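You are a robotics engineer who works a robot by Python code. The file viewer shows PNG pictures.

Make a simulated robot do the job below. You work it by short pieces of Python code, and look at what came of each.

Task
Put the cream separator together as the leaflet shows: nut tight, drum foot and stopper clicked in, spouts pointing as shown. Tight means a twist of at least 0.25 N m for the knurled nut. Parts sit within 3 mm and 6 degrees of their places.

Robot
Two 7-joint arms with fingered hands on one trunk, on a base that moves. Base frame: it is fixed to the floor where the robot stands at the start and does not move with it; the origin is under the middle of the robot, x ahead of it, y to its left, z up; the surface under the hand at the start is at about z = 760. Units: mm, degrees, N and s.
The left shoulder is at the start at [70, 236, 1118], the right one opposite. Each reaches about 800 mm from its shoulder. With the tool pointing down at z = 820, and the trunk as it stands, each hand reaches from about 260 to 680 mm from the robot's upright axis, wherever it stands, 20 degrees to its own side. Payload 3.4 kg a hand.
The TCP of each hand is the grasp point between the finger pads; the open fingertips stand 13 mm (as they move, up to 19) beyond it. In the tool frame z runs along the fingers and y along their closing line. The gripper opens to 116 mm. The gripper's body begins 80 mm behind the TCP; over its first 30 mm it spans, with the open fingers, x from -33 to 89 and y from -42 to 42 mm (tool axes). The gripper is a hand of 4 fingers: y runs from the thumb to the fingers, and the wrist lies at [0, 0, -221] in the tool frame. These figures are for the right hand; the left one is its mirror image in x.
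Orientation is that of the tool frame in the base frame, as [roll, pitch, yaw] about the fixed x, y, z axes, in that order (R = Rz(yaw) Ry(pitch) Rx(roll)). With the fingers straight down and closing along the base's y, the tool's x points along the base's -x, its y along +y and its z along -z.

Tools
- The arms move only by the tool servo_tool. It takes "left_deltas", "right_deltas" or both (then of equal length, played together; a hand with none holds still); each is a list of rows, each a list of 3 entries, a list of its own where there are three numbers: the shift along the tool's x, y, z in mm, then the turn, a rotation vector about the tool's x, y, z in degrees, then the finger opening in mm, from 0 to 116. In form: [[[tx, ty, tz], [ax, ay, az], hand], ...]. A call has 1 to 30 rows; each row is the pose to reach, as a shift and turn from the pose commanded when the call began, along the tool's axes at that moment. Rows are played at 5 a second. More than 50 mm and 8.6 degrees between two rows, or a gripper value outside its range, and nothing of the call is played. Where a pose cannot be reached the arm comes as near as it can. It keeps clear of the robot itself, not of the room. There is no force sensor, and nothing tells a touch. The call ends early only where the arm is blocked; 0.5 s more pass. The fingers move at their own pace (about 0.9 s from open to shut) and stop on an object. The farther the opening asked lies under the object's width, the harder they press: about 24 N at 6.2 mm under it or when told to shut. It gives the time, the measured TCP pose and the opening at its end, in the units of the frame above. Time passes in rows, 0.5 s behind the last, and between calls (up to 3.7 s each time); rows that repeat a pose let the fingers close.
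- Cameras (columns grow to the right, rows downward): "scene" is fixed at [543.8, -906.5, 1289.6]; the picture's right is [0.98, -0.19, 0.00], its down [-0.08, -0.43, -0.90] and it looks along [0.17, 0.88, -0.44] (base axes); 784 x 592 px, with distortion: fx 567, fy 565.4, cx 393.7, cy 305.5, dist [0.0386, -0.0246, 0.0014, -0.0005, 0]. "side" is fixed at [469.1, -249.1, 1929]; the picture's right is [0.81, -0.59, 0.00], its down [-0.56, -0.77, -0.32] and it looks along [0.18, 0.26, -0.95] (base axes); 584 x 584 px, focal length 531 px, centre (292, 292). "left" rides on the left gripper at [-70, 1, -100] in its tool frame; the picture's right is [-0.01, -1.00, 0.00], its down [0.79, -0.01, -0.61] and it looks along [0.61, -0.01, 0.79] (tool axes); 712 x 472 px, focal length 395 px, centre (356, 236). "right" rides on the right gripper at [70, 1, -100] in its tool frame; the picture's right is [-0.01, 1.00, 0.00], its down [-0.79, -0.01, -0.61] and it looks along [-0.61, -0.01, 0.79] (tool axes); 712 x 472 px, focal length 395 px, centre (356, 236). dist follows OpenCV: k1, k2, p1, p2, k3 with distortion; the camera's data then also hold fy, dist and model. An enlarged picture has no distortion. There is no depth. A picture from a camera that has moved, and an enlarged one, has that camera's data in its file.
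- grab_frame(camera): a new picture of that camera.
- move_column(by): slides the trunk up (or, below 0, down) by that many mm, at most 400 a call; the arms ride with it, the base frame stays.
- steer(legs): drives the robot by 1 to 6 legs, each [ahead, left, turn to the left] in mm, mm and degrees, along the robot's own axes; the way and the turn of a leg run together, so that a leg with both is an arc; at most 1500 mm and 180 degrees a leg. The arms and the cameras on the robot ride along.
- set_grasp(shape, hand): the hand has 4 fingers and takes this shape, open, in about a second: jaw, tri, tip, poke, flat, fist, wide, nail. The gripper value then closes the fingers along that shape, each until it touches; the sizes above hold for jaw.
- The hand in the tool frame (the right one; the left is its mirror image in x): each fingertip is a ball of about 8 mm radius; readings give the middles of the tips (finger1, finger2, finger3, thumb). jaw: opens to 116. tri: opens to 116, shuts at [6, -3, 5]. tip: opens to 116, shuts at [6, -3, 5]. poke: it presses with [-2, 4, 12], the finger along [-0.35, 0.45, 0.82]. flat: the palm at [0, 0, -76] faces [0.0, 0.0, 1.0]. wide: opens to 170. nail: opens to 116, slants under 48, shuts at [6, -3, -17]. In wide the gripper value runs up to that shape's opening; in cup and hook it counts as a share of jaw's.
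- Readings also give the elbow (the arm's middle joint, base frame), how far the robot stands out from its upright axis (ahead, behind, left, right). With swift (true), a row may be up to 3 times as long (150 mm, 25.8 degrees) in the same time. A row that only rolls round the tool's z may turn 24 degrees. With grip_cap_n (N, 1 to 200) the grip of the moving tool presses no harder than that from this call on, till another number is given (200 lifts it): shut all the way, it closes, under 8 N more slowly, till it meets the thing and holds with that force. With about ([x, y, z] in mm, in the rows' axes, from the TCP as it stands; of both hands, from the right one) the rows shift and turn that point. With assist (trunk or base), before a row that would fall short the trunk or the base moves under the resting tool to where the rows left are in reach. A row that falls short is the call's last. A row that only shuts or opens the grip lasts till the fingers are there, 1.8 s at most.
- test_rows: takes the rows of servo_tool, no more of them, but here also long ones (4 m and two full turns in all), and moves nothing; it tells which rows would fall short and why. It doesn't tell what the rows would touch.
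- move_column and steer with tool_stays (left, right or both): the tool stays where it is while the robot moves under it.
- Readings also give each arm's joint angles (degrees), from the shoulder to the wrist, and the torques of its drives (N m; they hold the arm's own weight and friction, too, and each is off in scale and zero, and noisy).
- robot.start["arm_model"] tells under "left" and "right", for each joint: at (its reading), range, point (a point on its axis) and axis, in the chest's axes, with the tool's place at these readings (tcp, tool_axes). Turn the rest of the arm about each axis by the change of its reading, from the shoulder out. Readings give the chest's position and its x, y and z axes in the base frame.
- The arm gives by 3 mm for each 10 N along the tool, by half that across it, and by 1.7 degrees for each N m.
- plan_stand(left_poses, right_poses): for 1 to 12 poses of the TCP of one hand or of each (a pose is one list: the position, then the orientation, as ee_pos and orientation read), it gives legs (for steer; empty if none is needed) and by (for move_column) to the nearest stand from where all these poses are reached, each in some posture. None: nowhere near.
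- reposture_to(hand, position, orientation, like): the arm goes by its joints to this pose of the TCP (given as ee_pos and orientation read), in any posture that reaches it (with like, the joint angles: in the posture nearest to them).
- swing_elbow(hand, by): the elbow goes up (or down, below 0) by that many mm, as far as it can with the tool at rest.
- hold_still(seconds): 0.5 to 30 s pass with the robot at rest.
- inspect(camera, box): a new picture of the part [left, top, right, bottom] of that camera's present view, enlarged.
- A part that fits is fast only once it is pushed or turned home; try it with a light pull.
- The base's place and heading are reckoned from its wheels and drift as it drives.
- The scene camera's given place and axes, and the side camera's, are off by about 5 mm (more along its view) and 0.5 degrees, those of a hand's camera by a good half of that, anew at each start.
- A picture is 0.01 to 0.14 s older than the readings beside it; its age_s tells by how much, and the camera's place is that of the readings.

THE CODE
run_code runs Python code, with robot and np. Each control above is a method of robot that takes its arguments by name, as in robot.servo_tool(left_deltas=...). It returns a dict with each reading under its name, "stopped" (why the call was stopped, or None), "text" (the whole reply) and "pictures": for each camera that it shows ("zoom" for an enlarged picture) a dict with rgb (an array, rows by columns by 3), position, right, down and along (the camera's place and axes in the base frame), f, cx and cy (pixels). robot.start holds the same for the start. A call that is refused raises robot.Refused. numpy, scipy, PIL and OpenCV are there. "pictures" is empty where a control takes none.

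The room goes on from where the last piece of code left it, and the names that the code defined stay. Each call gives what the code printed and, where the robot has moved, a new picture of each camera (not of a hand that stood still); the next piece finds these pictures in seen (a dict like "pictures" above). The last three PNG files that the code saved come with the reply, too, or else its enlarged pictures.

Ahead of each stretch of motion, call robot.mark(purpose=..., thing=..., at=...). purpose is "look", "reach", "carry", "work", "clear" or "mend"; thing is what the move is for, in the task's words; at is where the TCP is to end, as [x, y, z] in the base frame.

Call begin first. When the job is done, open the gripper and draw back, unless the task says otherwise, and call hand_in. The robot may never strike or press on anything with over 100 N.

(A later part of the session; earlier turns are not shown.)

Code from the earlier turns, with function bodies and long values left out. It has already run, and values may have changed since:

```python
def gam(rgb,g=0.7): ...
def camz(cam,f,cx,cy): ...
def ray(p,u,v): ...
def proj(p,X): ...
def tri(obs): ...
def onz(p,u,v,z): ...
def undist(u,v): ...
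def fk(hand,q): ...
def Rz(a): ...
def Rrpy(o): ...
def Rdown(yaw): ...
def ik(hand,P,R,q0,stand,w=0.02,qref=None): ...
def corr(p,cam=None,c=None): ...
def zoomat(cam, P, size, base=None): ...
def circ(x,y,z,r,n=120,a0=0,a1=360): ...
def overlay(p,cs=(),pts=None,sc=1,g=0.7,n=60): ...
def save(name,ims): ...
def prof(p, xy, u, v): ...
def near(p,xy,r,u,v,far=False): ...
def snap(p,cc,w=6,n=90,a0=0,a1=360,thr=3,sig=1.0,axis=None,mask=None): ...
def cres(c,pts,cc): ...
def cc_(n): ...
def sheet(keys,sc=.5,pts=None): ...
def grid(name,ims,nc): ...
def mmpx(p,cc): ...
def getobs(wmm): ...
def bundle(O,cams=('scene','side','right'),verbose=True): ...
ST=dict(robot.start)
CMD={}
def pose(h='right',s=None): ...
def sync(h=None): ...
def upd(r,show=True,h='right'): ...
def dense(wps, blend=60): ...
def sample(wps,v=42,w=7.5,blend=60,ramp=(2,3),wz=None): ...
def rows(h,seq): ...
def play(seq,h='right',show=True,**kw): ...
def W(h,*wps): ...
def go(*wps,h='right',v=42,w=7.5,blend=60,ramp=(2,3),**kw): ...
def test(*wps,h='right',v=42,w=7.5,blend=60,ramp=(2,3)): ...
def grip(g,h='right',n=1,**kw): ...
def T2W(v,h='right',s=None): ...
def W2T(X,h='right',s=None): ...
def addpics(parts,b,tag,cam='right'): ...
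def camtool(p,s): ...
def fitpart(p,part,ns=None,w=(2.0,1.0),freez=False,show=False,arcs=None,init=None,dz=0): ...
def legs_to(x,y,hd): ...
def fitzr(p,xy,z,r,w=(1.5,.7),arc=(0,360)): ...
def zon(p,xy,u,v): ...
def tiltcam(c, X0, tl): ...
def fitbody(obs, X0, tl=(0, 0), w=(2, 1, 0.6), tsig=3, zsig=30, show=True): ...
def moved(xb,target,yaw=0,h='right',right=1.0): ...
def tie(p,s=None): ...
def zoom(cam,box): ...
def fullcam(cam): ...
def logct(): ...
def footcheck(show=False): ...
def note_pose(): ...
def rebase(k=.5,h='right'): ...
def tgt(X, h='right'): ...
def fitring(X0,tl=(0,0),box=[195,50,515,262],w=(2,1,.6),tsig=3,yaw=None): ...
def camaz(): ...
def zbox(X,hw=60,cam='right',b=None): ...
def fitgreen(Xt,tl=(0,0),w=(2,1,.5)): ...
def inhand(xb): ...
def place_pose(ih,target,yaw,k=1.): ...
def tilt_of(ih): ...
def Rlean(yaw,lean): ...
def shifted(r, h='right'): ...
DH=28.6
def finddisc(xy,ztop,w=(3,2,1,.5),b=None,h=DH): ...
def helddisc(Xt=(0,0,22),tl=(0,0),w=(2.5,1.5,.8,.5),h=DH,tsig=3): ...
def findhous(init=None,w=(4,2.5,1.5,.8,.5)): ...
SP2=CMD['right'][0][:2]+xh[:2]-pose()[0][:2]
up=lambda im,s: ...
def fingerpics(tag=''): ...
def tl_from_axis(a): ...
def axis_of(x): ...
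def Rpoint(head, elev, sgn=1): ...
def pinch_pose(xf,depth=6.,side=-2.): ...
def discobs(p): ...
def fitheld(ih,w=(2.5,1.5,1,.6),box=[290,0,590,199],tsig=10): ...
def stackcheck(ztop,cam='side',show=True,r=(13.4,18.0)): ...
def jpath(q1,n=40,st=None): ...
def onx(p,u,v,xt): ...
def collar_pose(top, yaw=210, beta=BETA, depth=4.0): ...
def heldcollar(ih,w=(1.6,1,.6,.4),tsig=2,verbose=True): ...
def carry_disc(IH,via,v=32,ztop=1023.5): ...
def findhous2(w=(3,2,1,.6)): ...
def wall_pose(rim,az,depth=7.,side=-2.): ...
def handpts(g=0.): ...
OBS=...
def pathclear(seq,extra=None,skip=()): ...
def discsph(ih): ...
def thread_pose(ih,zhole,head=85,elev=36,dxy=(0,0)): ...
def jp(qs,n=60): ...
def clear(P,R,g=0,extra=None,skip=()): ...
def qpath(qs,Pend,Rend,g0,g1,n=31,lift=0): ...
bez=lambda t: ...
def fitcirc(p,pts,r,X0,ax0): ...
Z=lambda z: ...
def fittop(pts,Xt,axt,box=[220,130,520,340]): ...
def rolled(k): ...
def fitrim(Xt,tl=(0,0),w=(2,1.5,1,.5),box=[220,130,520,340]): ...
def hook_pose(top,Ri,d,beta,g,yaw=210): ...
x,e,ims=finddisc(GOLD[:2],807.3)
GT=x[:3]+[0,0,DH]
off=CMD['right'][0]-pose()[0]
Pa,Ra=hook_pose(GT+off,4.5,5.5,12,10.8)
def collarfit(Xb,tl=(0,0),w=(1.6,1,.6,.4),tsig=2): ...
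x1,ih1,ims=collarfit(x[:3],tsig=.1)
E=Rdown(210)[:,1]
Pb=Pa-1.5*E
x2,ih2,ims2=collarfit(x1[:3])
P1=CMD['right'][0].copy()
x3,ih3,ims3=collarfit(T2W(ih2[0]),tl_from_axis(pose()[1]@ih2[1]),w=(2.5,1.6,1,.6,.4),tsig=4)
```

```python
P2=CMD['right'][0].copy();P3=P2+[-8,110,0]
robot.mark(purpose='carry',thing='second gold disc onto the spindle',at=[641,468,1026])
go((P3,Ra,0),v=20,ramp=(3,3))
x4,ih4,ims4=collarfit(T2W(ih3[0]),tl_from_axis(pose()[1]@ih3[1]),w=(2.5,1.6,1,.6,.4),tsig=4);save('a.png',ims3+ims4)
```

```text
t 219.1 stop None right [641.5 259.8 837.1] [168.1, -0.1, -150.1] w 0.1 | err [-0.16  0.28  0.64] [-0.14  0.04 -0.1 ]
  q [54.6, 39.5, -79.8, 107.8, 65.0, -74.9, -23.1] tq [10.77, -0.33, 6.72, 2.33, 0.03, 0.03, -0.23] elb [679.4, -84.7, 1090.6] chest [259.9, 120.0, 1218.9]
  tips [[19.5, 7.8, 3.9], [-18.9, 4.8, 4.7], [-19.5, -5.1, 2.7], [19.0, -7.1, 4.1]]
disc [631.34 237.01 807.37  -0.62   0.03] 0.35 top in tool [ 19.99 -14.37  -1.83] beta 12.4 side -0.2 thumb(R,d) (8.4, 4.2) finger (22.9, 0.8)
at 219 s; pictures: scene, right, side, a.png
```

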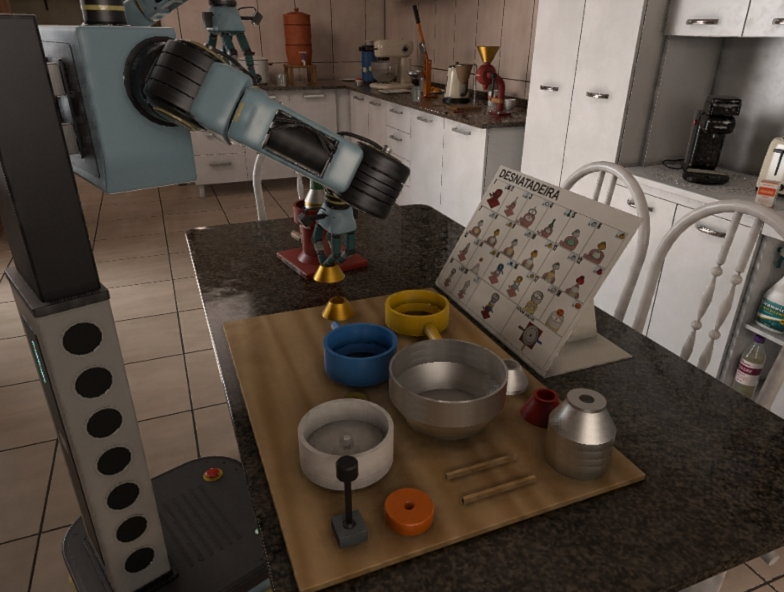

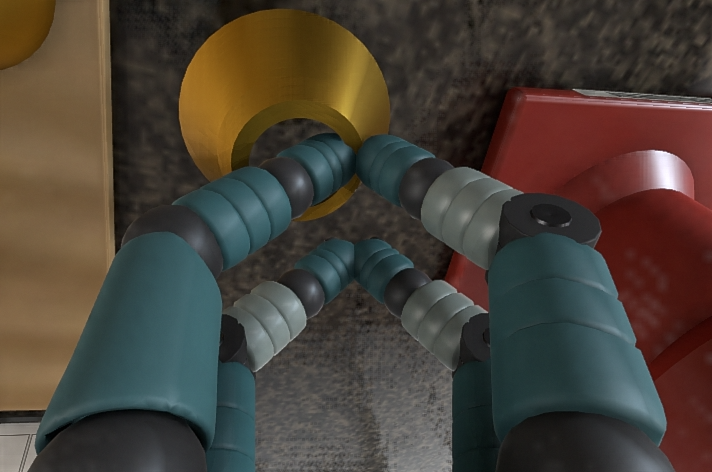

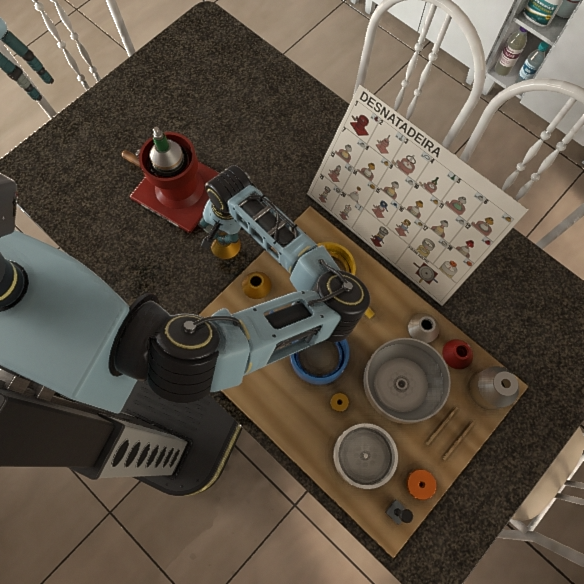

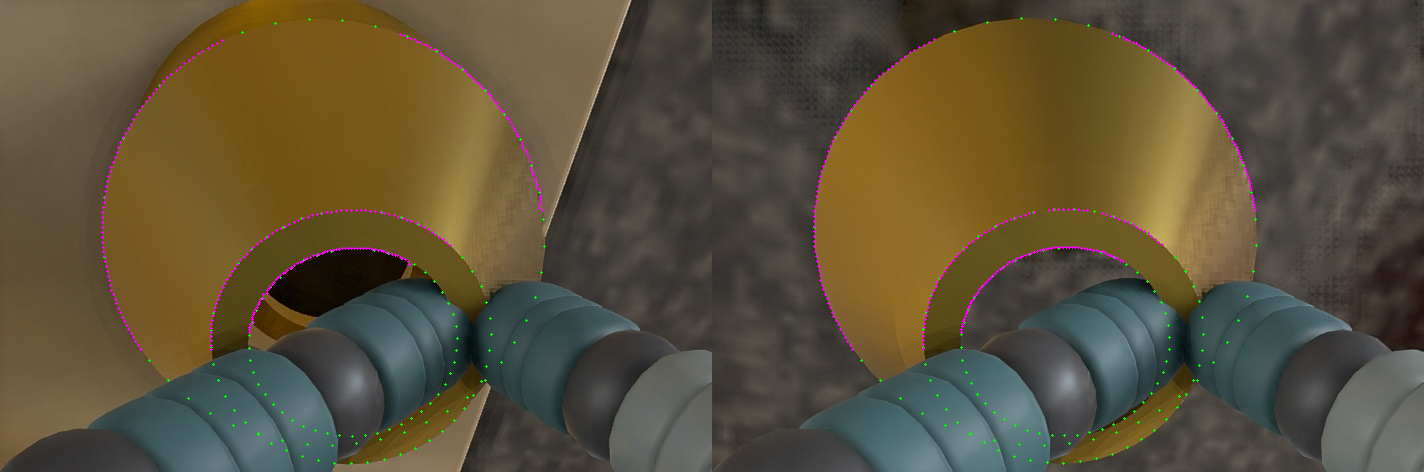

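```python
Pe,Re=place_pose(ih4,[*SP2,1025.5-DH],210)
wp=[([640,345,975],Ra,0),(Pe+[0,-52,29],Re,0),(Pe+[0,0,24],Re,0),(Pe,Re,0)]
seq=sample(W('right',*wp),20,7.5,[80,35,12],(3,4));print(len(seq),pathclear(seq[:-3],discsph(ih4)))
assert min(v[0] for v in pathclear(seq[:-5],discsph(ih4)).values())>3
play(seq)
x5,ih5,ims5=collarfit(T2W(ih4[0]),tl_from_axis(pose()[1]@ih4[1]),w=(2.5,1.6,1,.6,.4),tsig=4);h=findhous();save('a.png',ims5+h[1])
```

```text
21 {'table': (36.6, 0), 'spin': (10.7, 14)}
t 224.7 stop None right [ 639.7  469.1 1025.8] [167.8, 0.2, -150.0] w 0.1 | err [ 1.06  0.07 -1.06] [-0.13 -0.03  0.03]
  q [80.9, -3.8, -70.5, 61.8, 77.4, -91.9, -26.6] tq [13.85, -1.86, 5.98, 1.62, 0.19, -0.02, -0.3] elb [645.9, 126.6, 1185.4] chest [258.4, 121.4, 1218.2]
  tips [[19.5, 7.8, 3.9], [-18.9, 4.8, 4.7], [-19.5, -5.1, 2.7], [19.0, -7.1, 4.1]]
disc [629.55 446.5  995.71  -0.31  -0.09] 0.4 top in tool [ 20.06 -14.32  -1.64] beta 12.5 side -0.3 thumb(R,d) (8.4, 4.0) finger (22.8, 0.6)
housing [629.86 446.07  -0.09  -0.     0.  ] 0.19
at 225 s; pictures: scene, right, side, a.png
```

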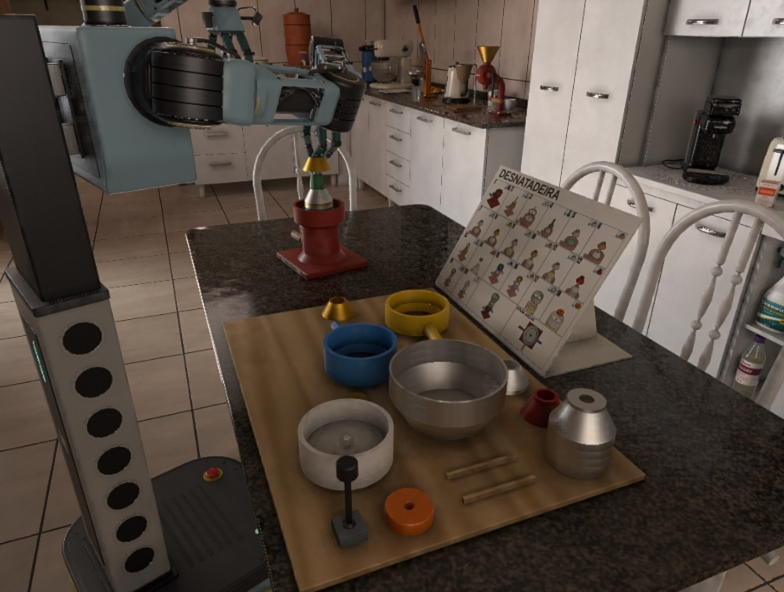

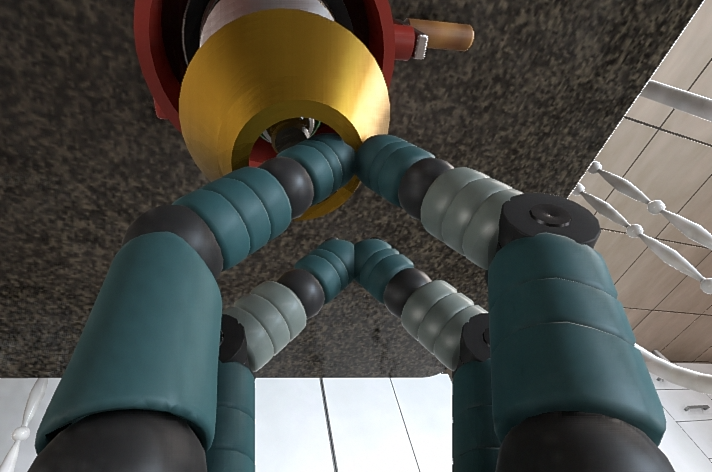

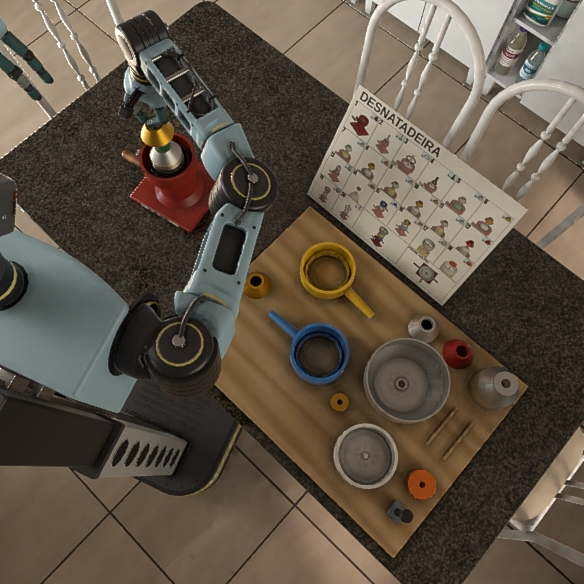

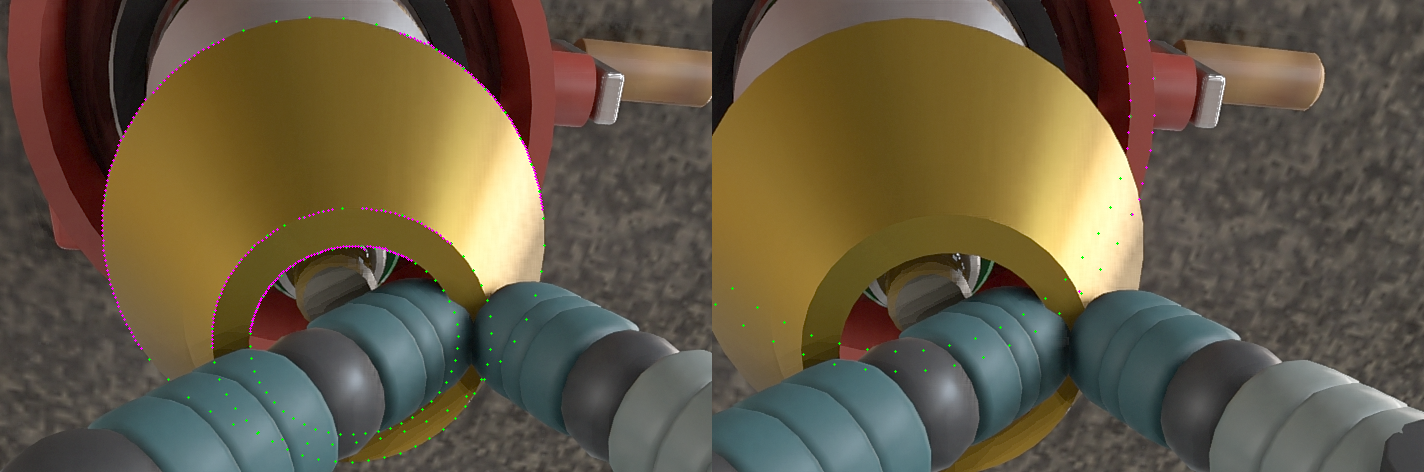

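```python
Pc,Rc=CMD['right']
robot.mark(purpose='clear',thing='second gold disc',at=(Pc+[0,0,16]).round(1).tolist())
play([(Pc,Rc,8),(Pc,Rc,8),(Pc+[0,0,1],Rc,8),(Pc+[0,0,7],Rc,8),(Pc+[0,0,16],Rc,8)])
sc=fullcam('scene');a=zoomat('scene',[630.5,440.9,970],70,sc);save('a.png',gam(a['rgb']))
```

```text
t 226.9 stop None right [ 640.1  469.9 1044.3] [167.7, 0.2, -150.0] w 7.7 | err [1.46 0.87 1.44] [-0.04  0.02  0.03]
  q [83.9, -3.7, -71.2, 61.3, 80.4, -92.6, -26.3] tq [14.25, -1.38, 6.1, 1.05, 0.16, -0.09, -0.3] elb [648.8, 127.7, 1198.4] chest [258.7, 121.2, 1216.7]
  tips [[18.6, 12.2, 4.4], [-19.0, 11.9, 5.2], [-18.6, -11.5, 4.8], [19.5, -12.3, 4.4]]
at 227 s; pictures: scene, right, side, a.png
```

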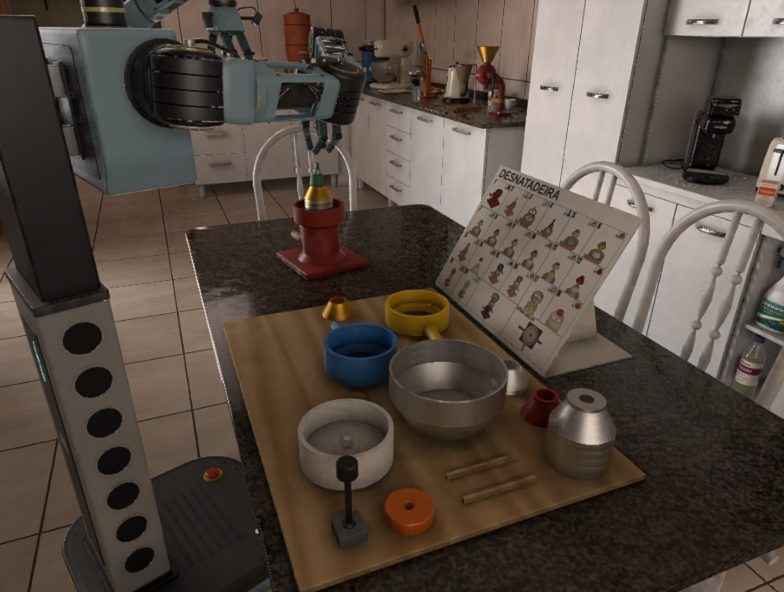

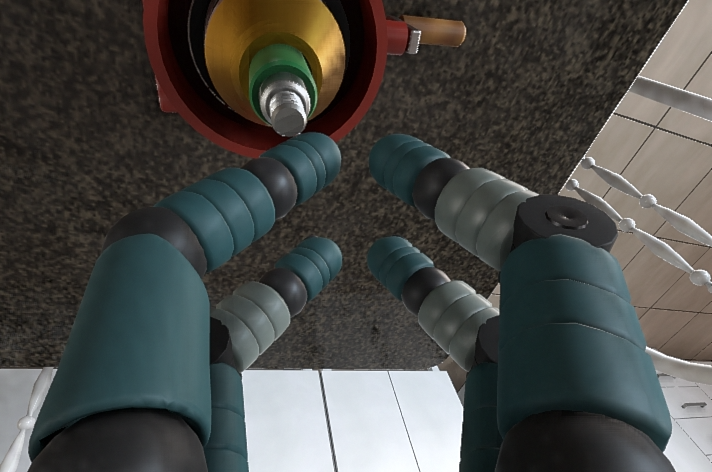

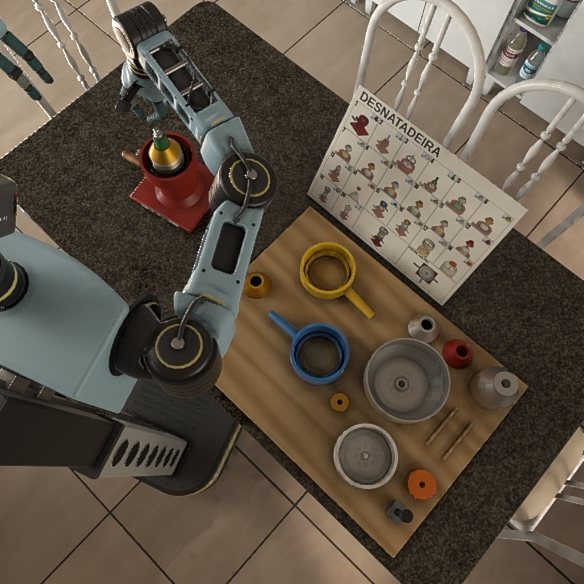

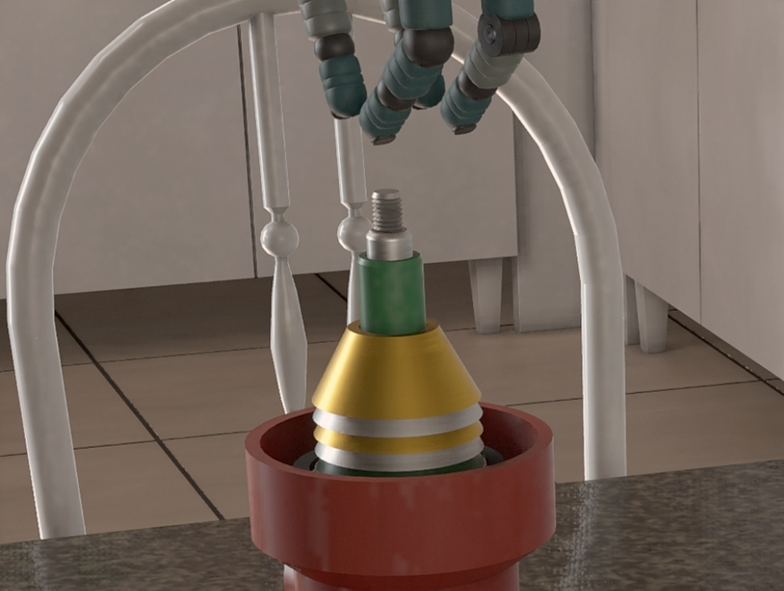

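```python
def reach_collar(top,via,d,thing,g=10):
    Pg,Rg=hook_pose(top,4.5,d,12,10.8);Pk=Pg+[0,0,34]
    seq=sample(W('right',*[(v,Rg,g+1.5) for v in via],(Pk+[0,0,30]+(np.array(via[-1])-Pk)*[.08,.08,0],Rg,g+1),(Pk,Rg,g)),44,7.5,[120]*len(via)+[25],(2,3));pc=pathclear(seq);print(len(seq),pc)
    seq=[(s[0],s[1],11) for s in seq]
    assert min(v[0] for v in pc.values())>5
    robot.mark(purpose='reach',thing=thing,at=Pg.round(1).tolist());play(seq)
    x,e,ims=finddisc(top[:2],top[2]);print(x,x[2]+DH,e);return x,ims
OBS['sil']=(887,-173,34,807);OBS['gold']=(641,126,34,800)
x,ims=reach_collar(np.array([887.2,-173.6,807.3]),[[690,300,1040]],6.3,'third silver disc');save('a.png',ims)
```

```text
19 {'spin': (17.1, 0), 'sil': (19.0, 18)}
t 232.0 stop None right [ 896.3 -151.   843.4] [168.2, 0.0, -150.2] w 10.8 | err [ 0.94 -1.27  0.82] [-0.17 -0.1  -0.2 ]
  q [47.3, 76.8, -66.3, 63.1, 102.1, -73.1, -108.7] tq [6.91, 8.07, 6.31, -0.01, 0.12, -0.15, -0.23] elb [632.6, -236.9, 1165.1] chest [259.8, 118.9, 1217.0]
  tips [[18.5, 12.6, 4.3], [-19.5, 13.2, 5.2], [-18.6, -14.0, 4.4], [19.5, -14.1, 4.1]]
[ 888.54 -175.    778.42    0.      0.  ] 807.0179247019572 0.45
at 232 s; pictures: scene, right, side, a.png
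```

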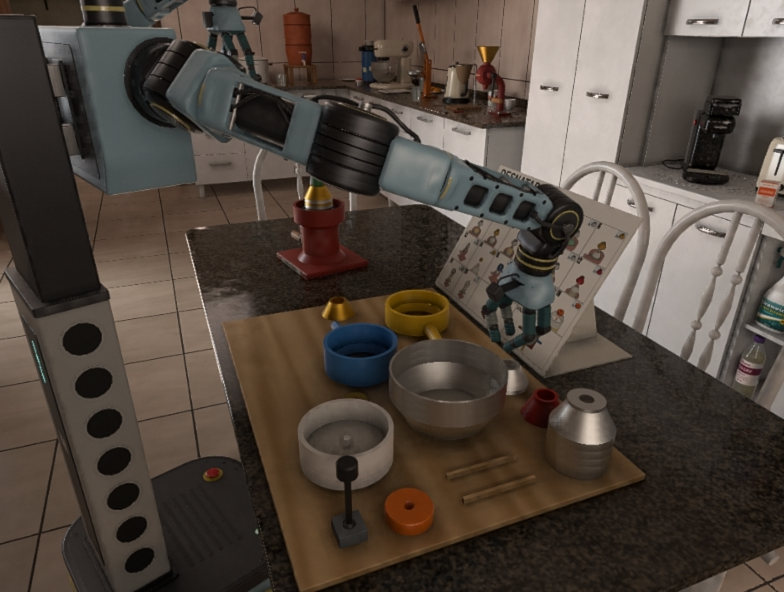

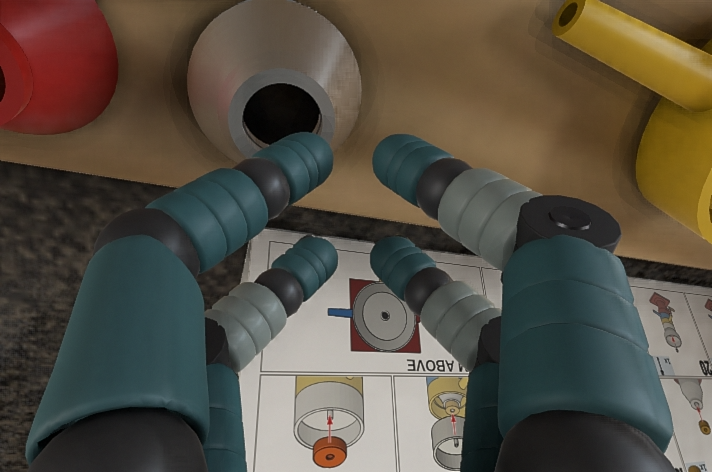

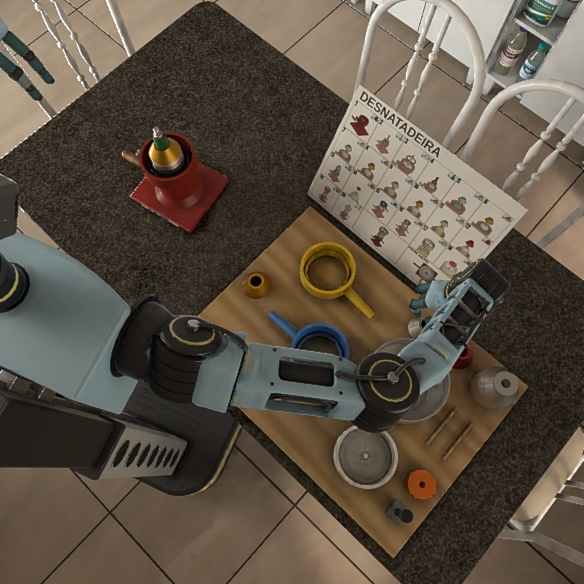

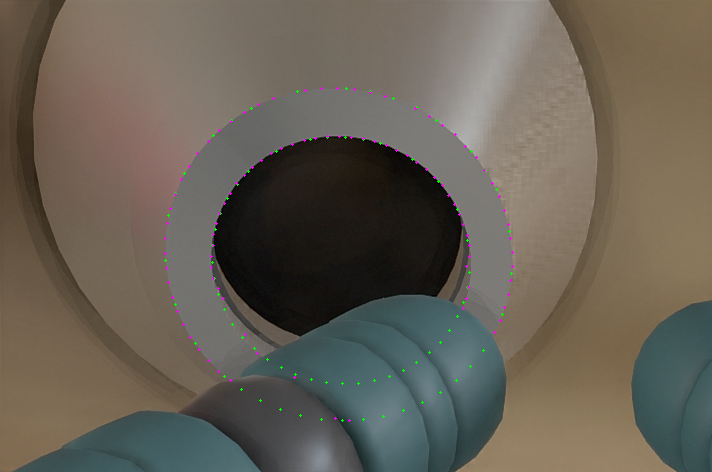

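```python
def pinch_collar(x,d=6.2,ztool=-3.2,lift=(1.5,4,9,16,23,28,31),thing=''):
    top=x[:3]+[0,0,DH];off=CMD['right'][0]-pose()[0]
    Pa,Ra=hook_pose(top+off,4.5,d,12,10.8)
    play([(Pa+[0,0,dz]-E*dz*.1,Ra,11) for dz in(26,15,7,2,0)],show=False)
    x1,ih1,ims1=collarfit(x[:3],tsig=.1);t=ih1[0]+DH*ih1[1]
    want=np.array([19.3,-15.3+0.21*(ztool+2.8),ztool]);dl=Ra@(t-want);print('correction',dl)
    assert np.linalg.norm(dl)<5
    play([(Pa+dl+[0,0,dz],Ra,0) for dz in(1.2,.8,.4,0)],grip_cap_n=12,show=False)
    x2,ih2,ims2=collarfit(x1[:3]);P1=CMD['right'][0].copy()
    robot.mark(purpose='carry',thing=thing,at=[639,469,1027])
    play([(P1+[0,0,dz],Ra,0) for dz in lift])
    x3,ih3,ims3=collarfit(T2W(ih2[0]),tl_from_axis(pose()[1]@ih2[1]),w=(2.5,1.6,1,.6,.4),tsig=4);save('a.png',ims2+ims3);return ih3
ih3=pinch_collar(x,thing='third silver disc onto the spindle',lift=(1.5,4,9,17,28,40,50,56))
```

```text
disc [ 886.92 -173.68  778.65   -0.12    0.03] 0.29 top in tool [ 19.56 -16.49  -2.79] beta 11.9 side -0.1 thumb(R,d) (3.8, 6.2) finger (29.9, 0.9)
correction [ 0.28 -0.99 -0.64]
disc [ 886.08 -175.68  779.68   -0.96   -0.48] 0.29 top in tool [ 19.9  -14.91  -2.48] beta 12.9 side -0.1 thumb(R,d) (9.4, 4.2) finger (23.8, 1.5)
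t 236.9 stop None right [ 896.1 -151.2  862. ] [168.3, 0.0, -150.3] w 0.5 | err [ 0.06 -0.34 -0.94] [-0.26 -0.15 -0.3 ]
  q [47.5, 78.5, -63.9, 65.1, 101.3, -75.6, -107.6] tq [7.7, 8.05, 6.62, -0.44, 0.25, -0.31, -0.33] elb [631.1, -240.7, 1174.1] chest [259.9, 118.8, 1217.0]
  tips [[19.0, 7.9, 4.3], [-18.4, 3.7, 3.4], [-19.0, -5.5, 4.5], [18.7, -6.8, 3.7]]
disc [ 886.38 -175.06  832.77   -1.63   -0.44] 0.32 top in tool [ 20.05 -14.91  -2.43] beta 13.3 side -0.4 thumb(R,d) (9.4, 4.1) finger (23.8, 1.3)
at 237 s; pictures: scene, right, side, a.png
```

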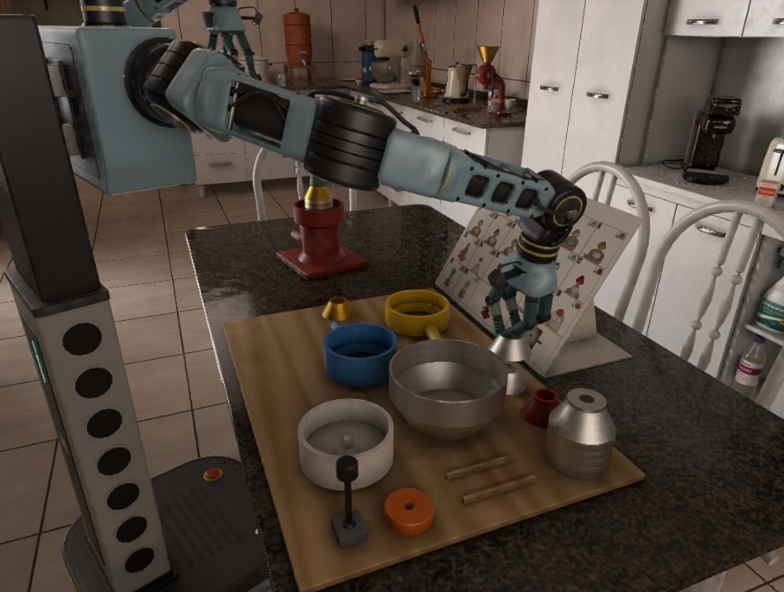

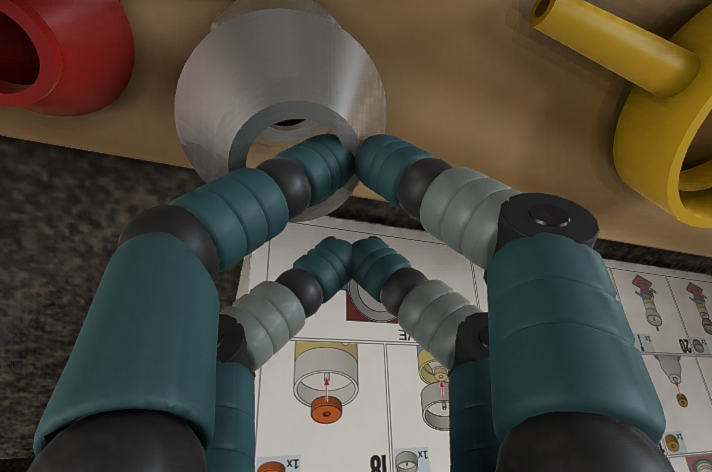

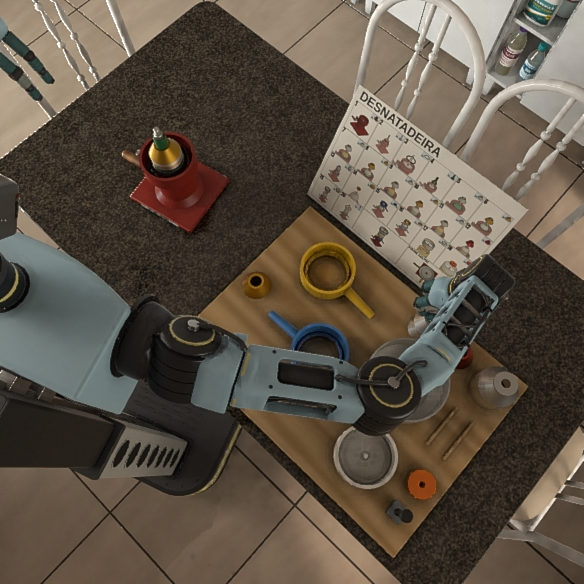

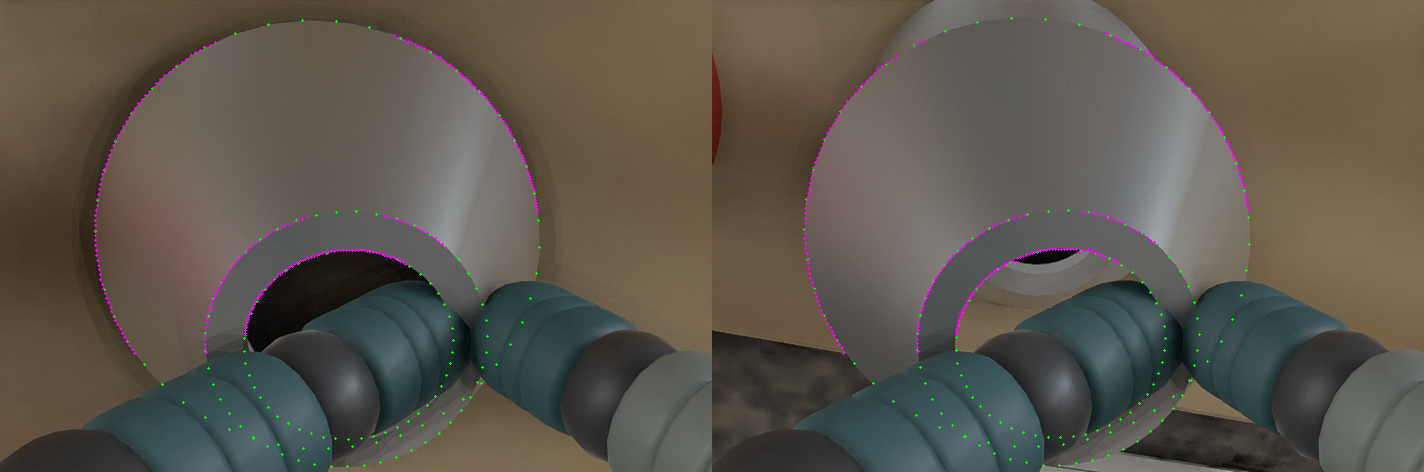

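```python
def refit(ih): return collarfit(T2W(ih[0]),tl_from_axis(pose()[1]@ih[1]),w=(2.5,1.6,1,.6,.4),tsig=4)
def to_spindle(ih,via,v=20):
    Pe,Re=place_pose(ih,[*SP2,1025.5-DH],210)
    wp=[(p_,Ra,0) for p_ in via]+[(Pe+[4,-52,29],Re,0),(Pe+[0,0,24],Re,0),(Pe,Re,0)]
    seq=sample(W('right',*wp),v,7.5,[80]*len(via)+[35,12],(3,4));pc=pathclear(seq[:-5],discsph(ih));print(len(seq),pc)
    assert min(v[0] for v in pc.values())>3
    play(seq);x5,ih5,ims5=refit(ih);h=findhous();save('a.png',ims5+h[1]);print('off axis',x5[:2]-h[0][:2]);return x5,ih5,h[0]
Ra=CMD['right'][1]
seq=sample(W('right',([860,-70,886],Ra,0),([735,205,900],Ra,0)),21,7.5,60,(3,3));print(len(seq),pathclear(seq,discsph(ih3)))
play(seq,show=False);x4,ih4,ims4=refit(ih3)
slip=(ih4[0]+DH*ih4[1]-ih3[0]-DH*ih3[1]);print('slip',slip)
if np.linalg.norm(slip)<.6: x5,ih5,hx=to_spindle(ih4,[[680,335,990]])
else: save('a.png',ims4)
```

```text
22 {'yel': (38.1, 8), 'bowl': (19.0, 0), 'sil': (25.2, 0), 'red': (39.8, 0)}
disc [725.46 179.23 869.49  -1.62  -0.66] 0.38 top in tool [ 20.38 -15.07  -1.87] beta 13.4 side -0.2 thumb(R,d) (9.5, 3.5) finger (22.6, 0.9)
slip [ 0.34 -0.16  0.56]
at 243 s; pictures: scene, right, side, a.png
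```

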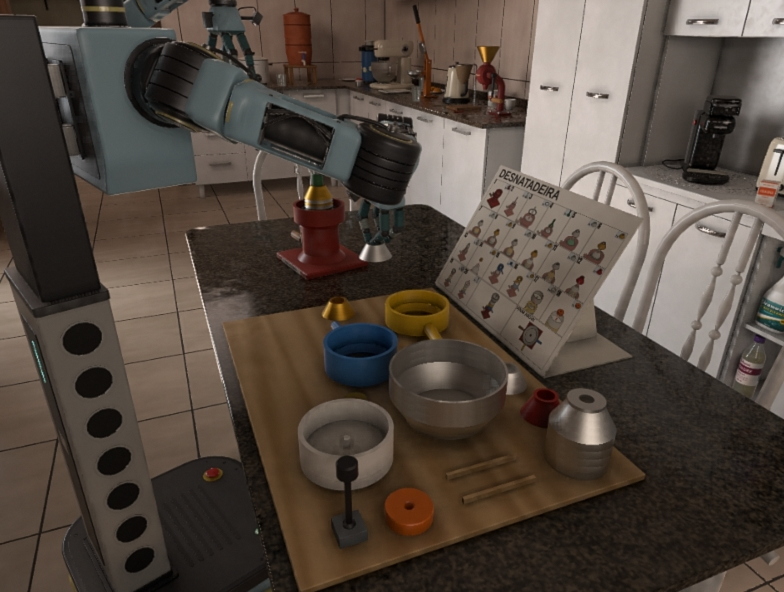

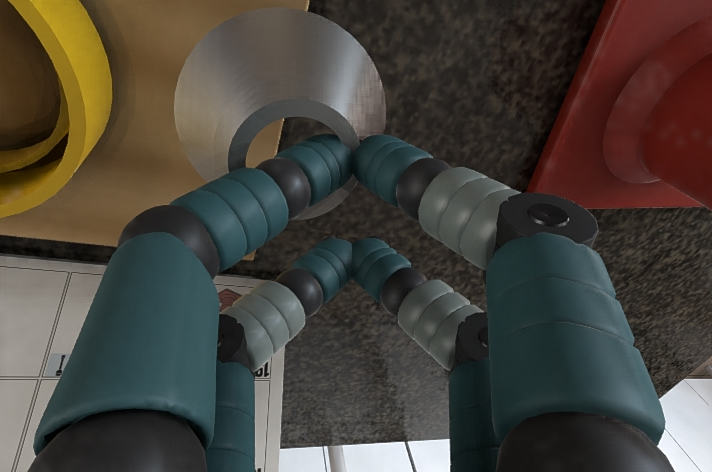

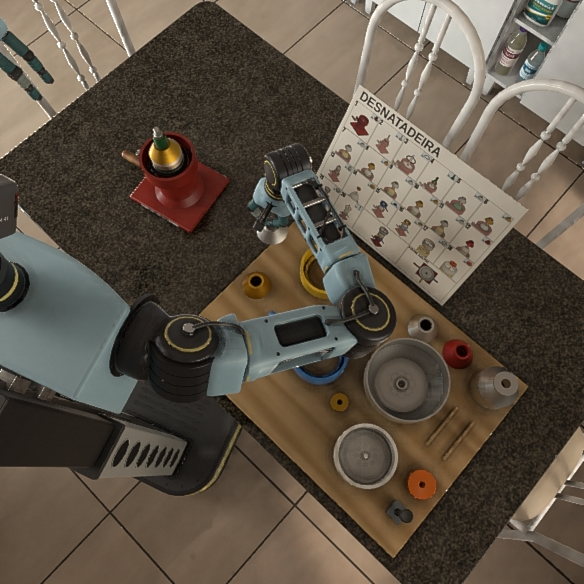

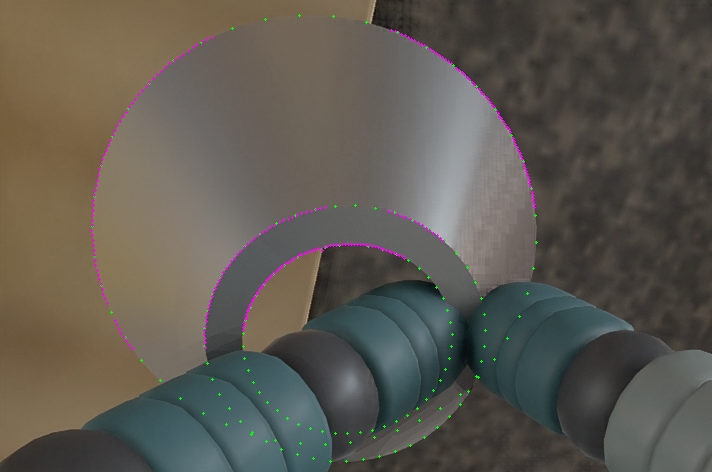

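```python
x5,ih5,hx=to_spindle(ih4,[[680,335,990]],v=19)
```

```text
22 {'spin': (11.4, 15)}
t 248.9 stop None right [ 639.6  469.8 1027.4] [166.8, 0.4, -150.0] w 0.5 | err [ 0.96 -0.01  0.17] [-0.01 -0.2   0.03]
  q [80.8, -3.1, -70.0, 62.7, 77.5, -91.4, -26.6] tq [13.93, -1.65, 6.19, 1.86, 0.17, 0.03, -0.25] elb [648.4, 124.6, 1181.1] chest [259.6, 120.7, 1215.8]
  tips [[18.3, 6.6, 4.2], [-18.4, 3.7, 3.4], [-19.0, -5.5, 4.5], [18.7, -6.8, 3.7]]
disc [629.46 446.64 996.78   0.16  -0.01] 0.36 top in tool [ 20.42 -15.08  -1.61] beta 13.1 side -0.3 thumb(R,d) (9.4, 3.3) finger (22.5, 0.7)
housing [629.01 445.53  -0.11  -0.     0.  ] 0.17
off axis [0.44 1.12]
at 249 s; pictures: scene, right, side, a.png
```

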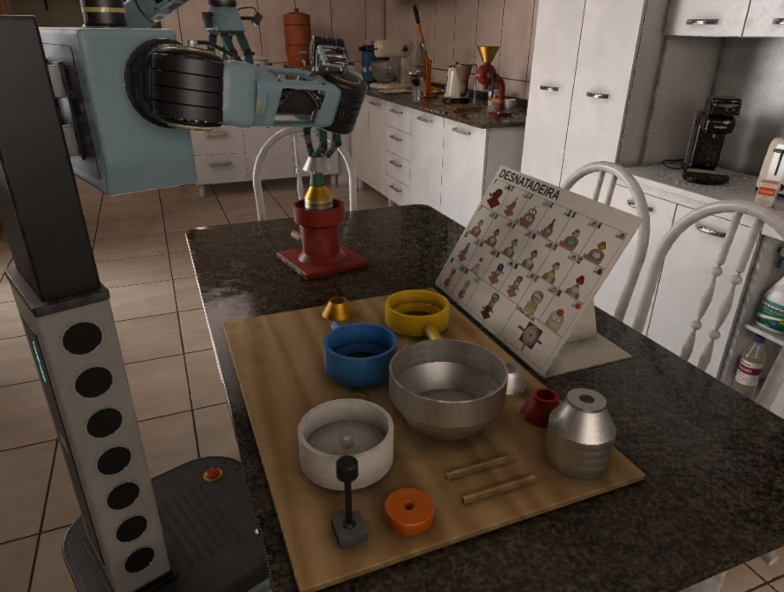

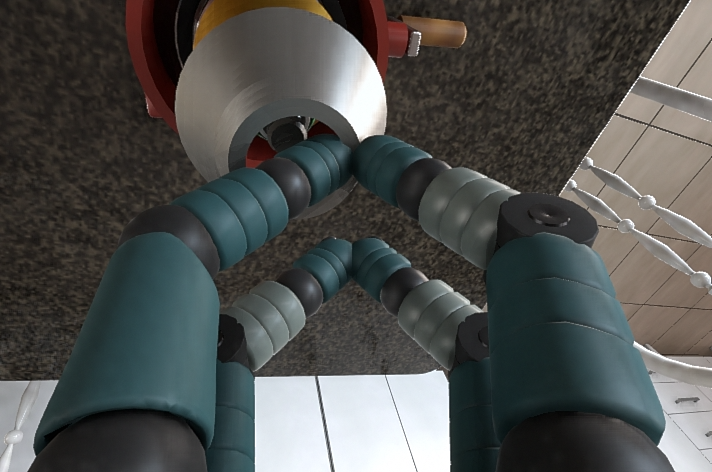

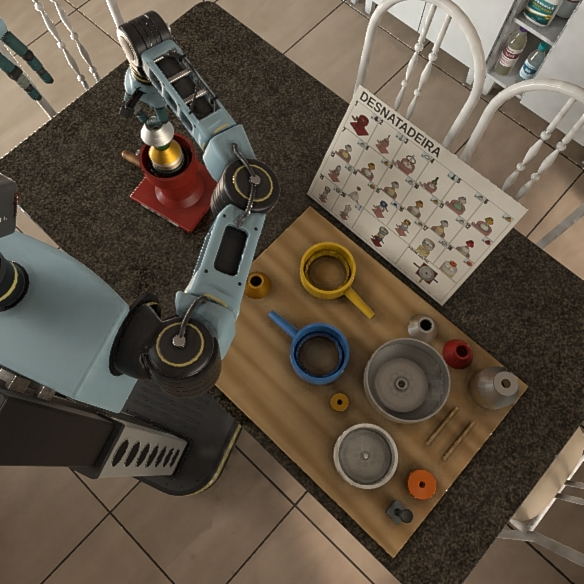

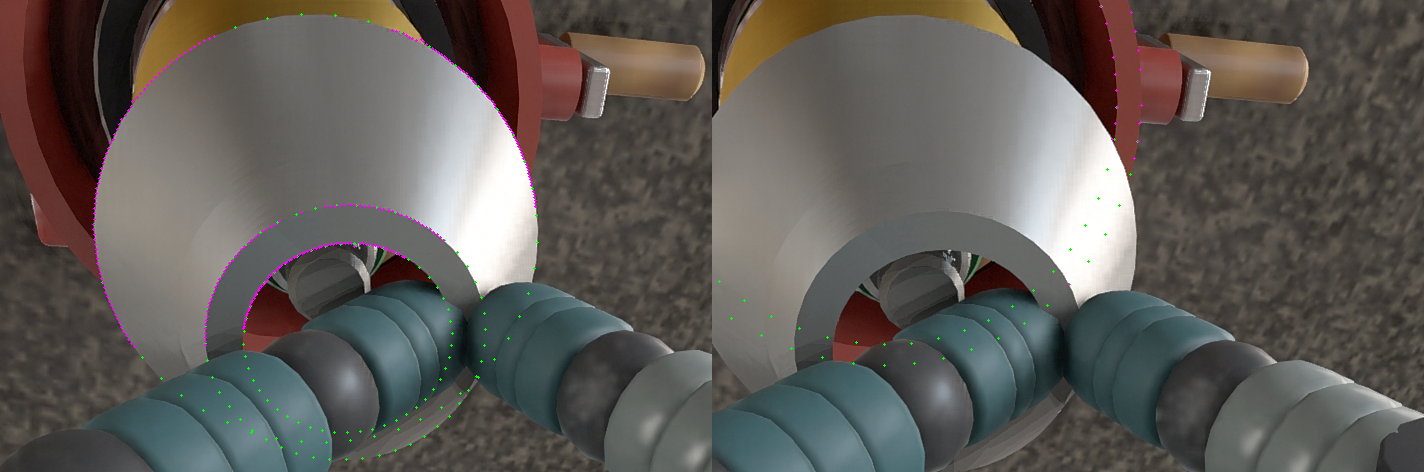

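```python
def release(x5,hx,thing):
    Pc,Rc=CMD['right'];d=np.r_[np.array([-.3,.4])-(x5[:2]-hx[:2]),0]*.8;d[2]=np.clip(996.0-x5[2],-1.5,1.5)*.8;Pc=Pc+d
    robot.mark(purpose='clear',thing=thing,at=(Pc+[0,0,16]).round(1).tolist())
    pre=[(Pc,Rc,0)]*2 if np.linalg.norm(d)>.7 else []
    play(pre+[(Pc,Rc,8),(Pc,Rc,8),(Pc+[0,0,1],Rc,8),(Pc+[0,0,7],Rc,8),(Pc+[0,0,16],Rc,8)])
    sc=fullcam('scene');a=zoomat('scene',[630.5,440.9,970],70,sc);save('a.png',gam(a['rgb']))
release(x5,hx,'third silver disc')
```

```text
t 251.5 stop None right [ 637.7  469.3 1042.3] [166.8, 0.3, -149.9] w 9.3 | err [-0.34  0.06 -0.31] [-0.06 -0.11  0.13]
  q [82.0, -3.1, -68.9, 63.1, 78.2, -93.0, -26.0] tq [14.11, -1.37, 6.17, 1.46, 0.17, -0.08, -0.27] elb [649.2, 127.6, 1189.4] chest [259.5, 120.6, 1215.8]
  tips [[19.7, 12.5, 3.8], [-18.9, 11.6, 3.4], [-19.2, -10.4, 3.7], [19.0, -11.6, 3.7]]
at 252 s; pictures: scene, right, side, a.png
```

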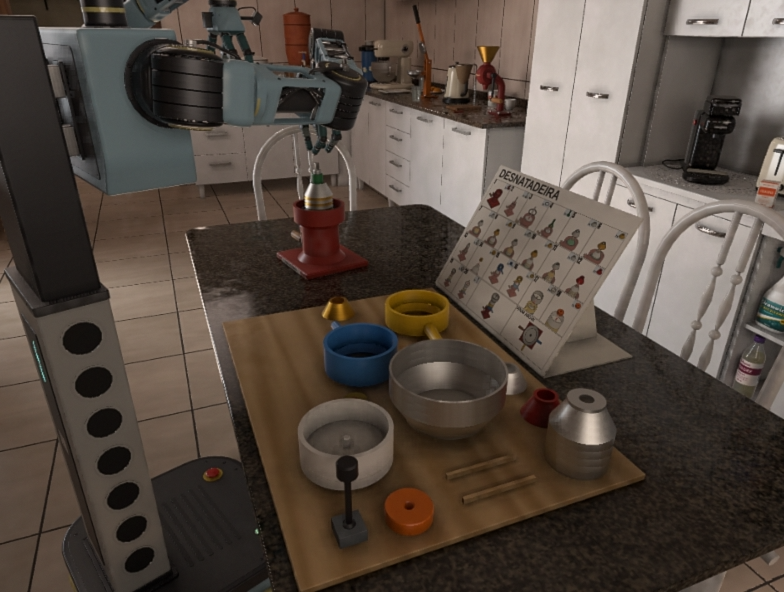

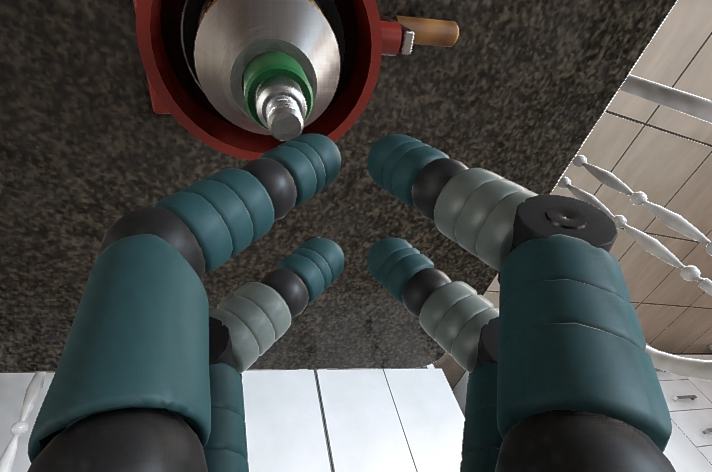

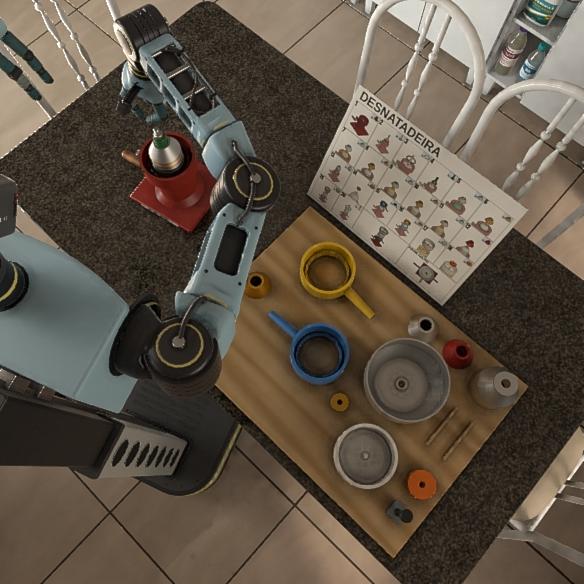

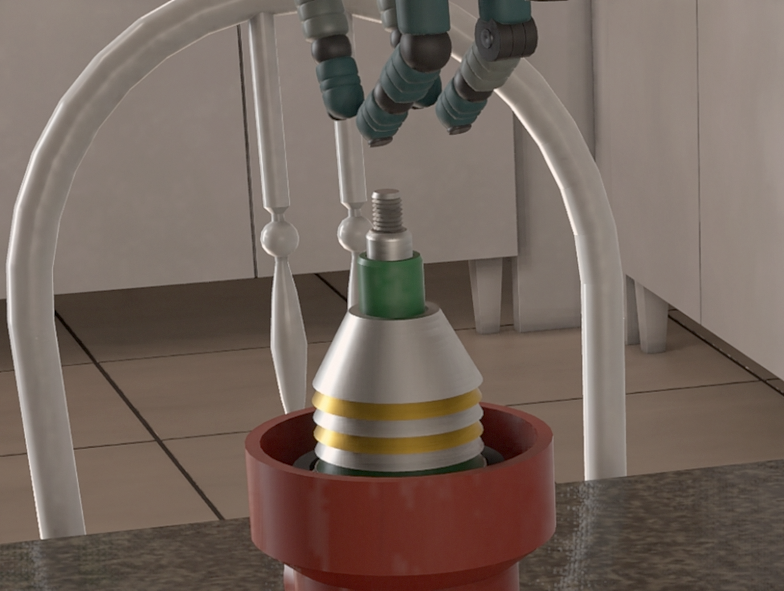

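```python
x,ims=reach_collar(np.array([640.8,126.3,800.1]),[[643,350,1035]],6.6,'third gold disc');save('a.png',ims)
```

```text
12 {'spin': (16.0, 0), 'gold': (18.5, 11)}
t 255.2 stop None right [648.2 150.9 835.2] [168.1, -0.1, -150.2] w 12.8 | err [-0.76  0.73  0.12] [-0.14  0.04 -0.2 ]
  q [46.3, 62.4, -75.7, 123.2, 65.8, -69.6, -29.7] tq [7.45, 2.53, 5.59, 1.94, 0.09, -0.05, -0.24] elb [650.5, -184.6, 1119.2] chest [258.6, 119.5, 1218.2]
  tips [[18.9, 14.1, 4.5], [-19.1, 14.2, 3.6], [-19.3, -13.4, 4.1], [18.9, -12.4, 4.2]]
[640.27 128.4  772.2    0.    -0.  ] 800.8000490507143 0.57
at 255 s; pictures: scene, right, side, a.png
```

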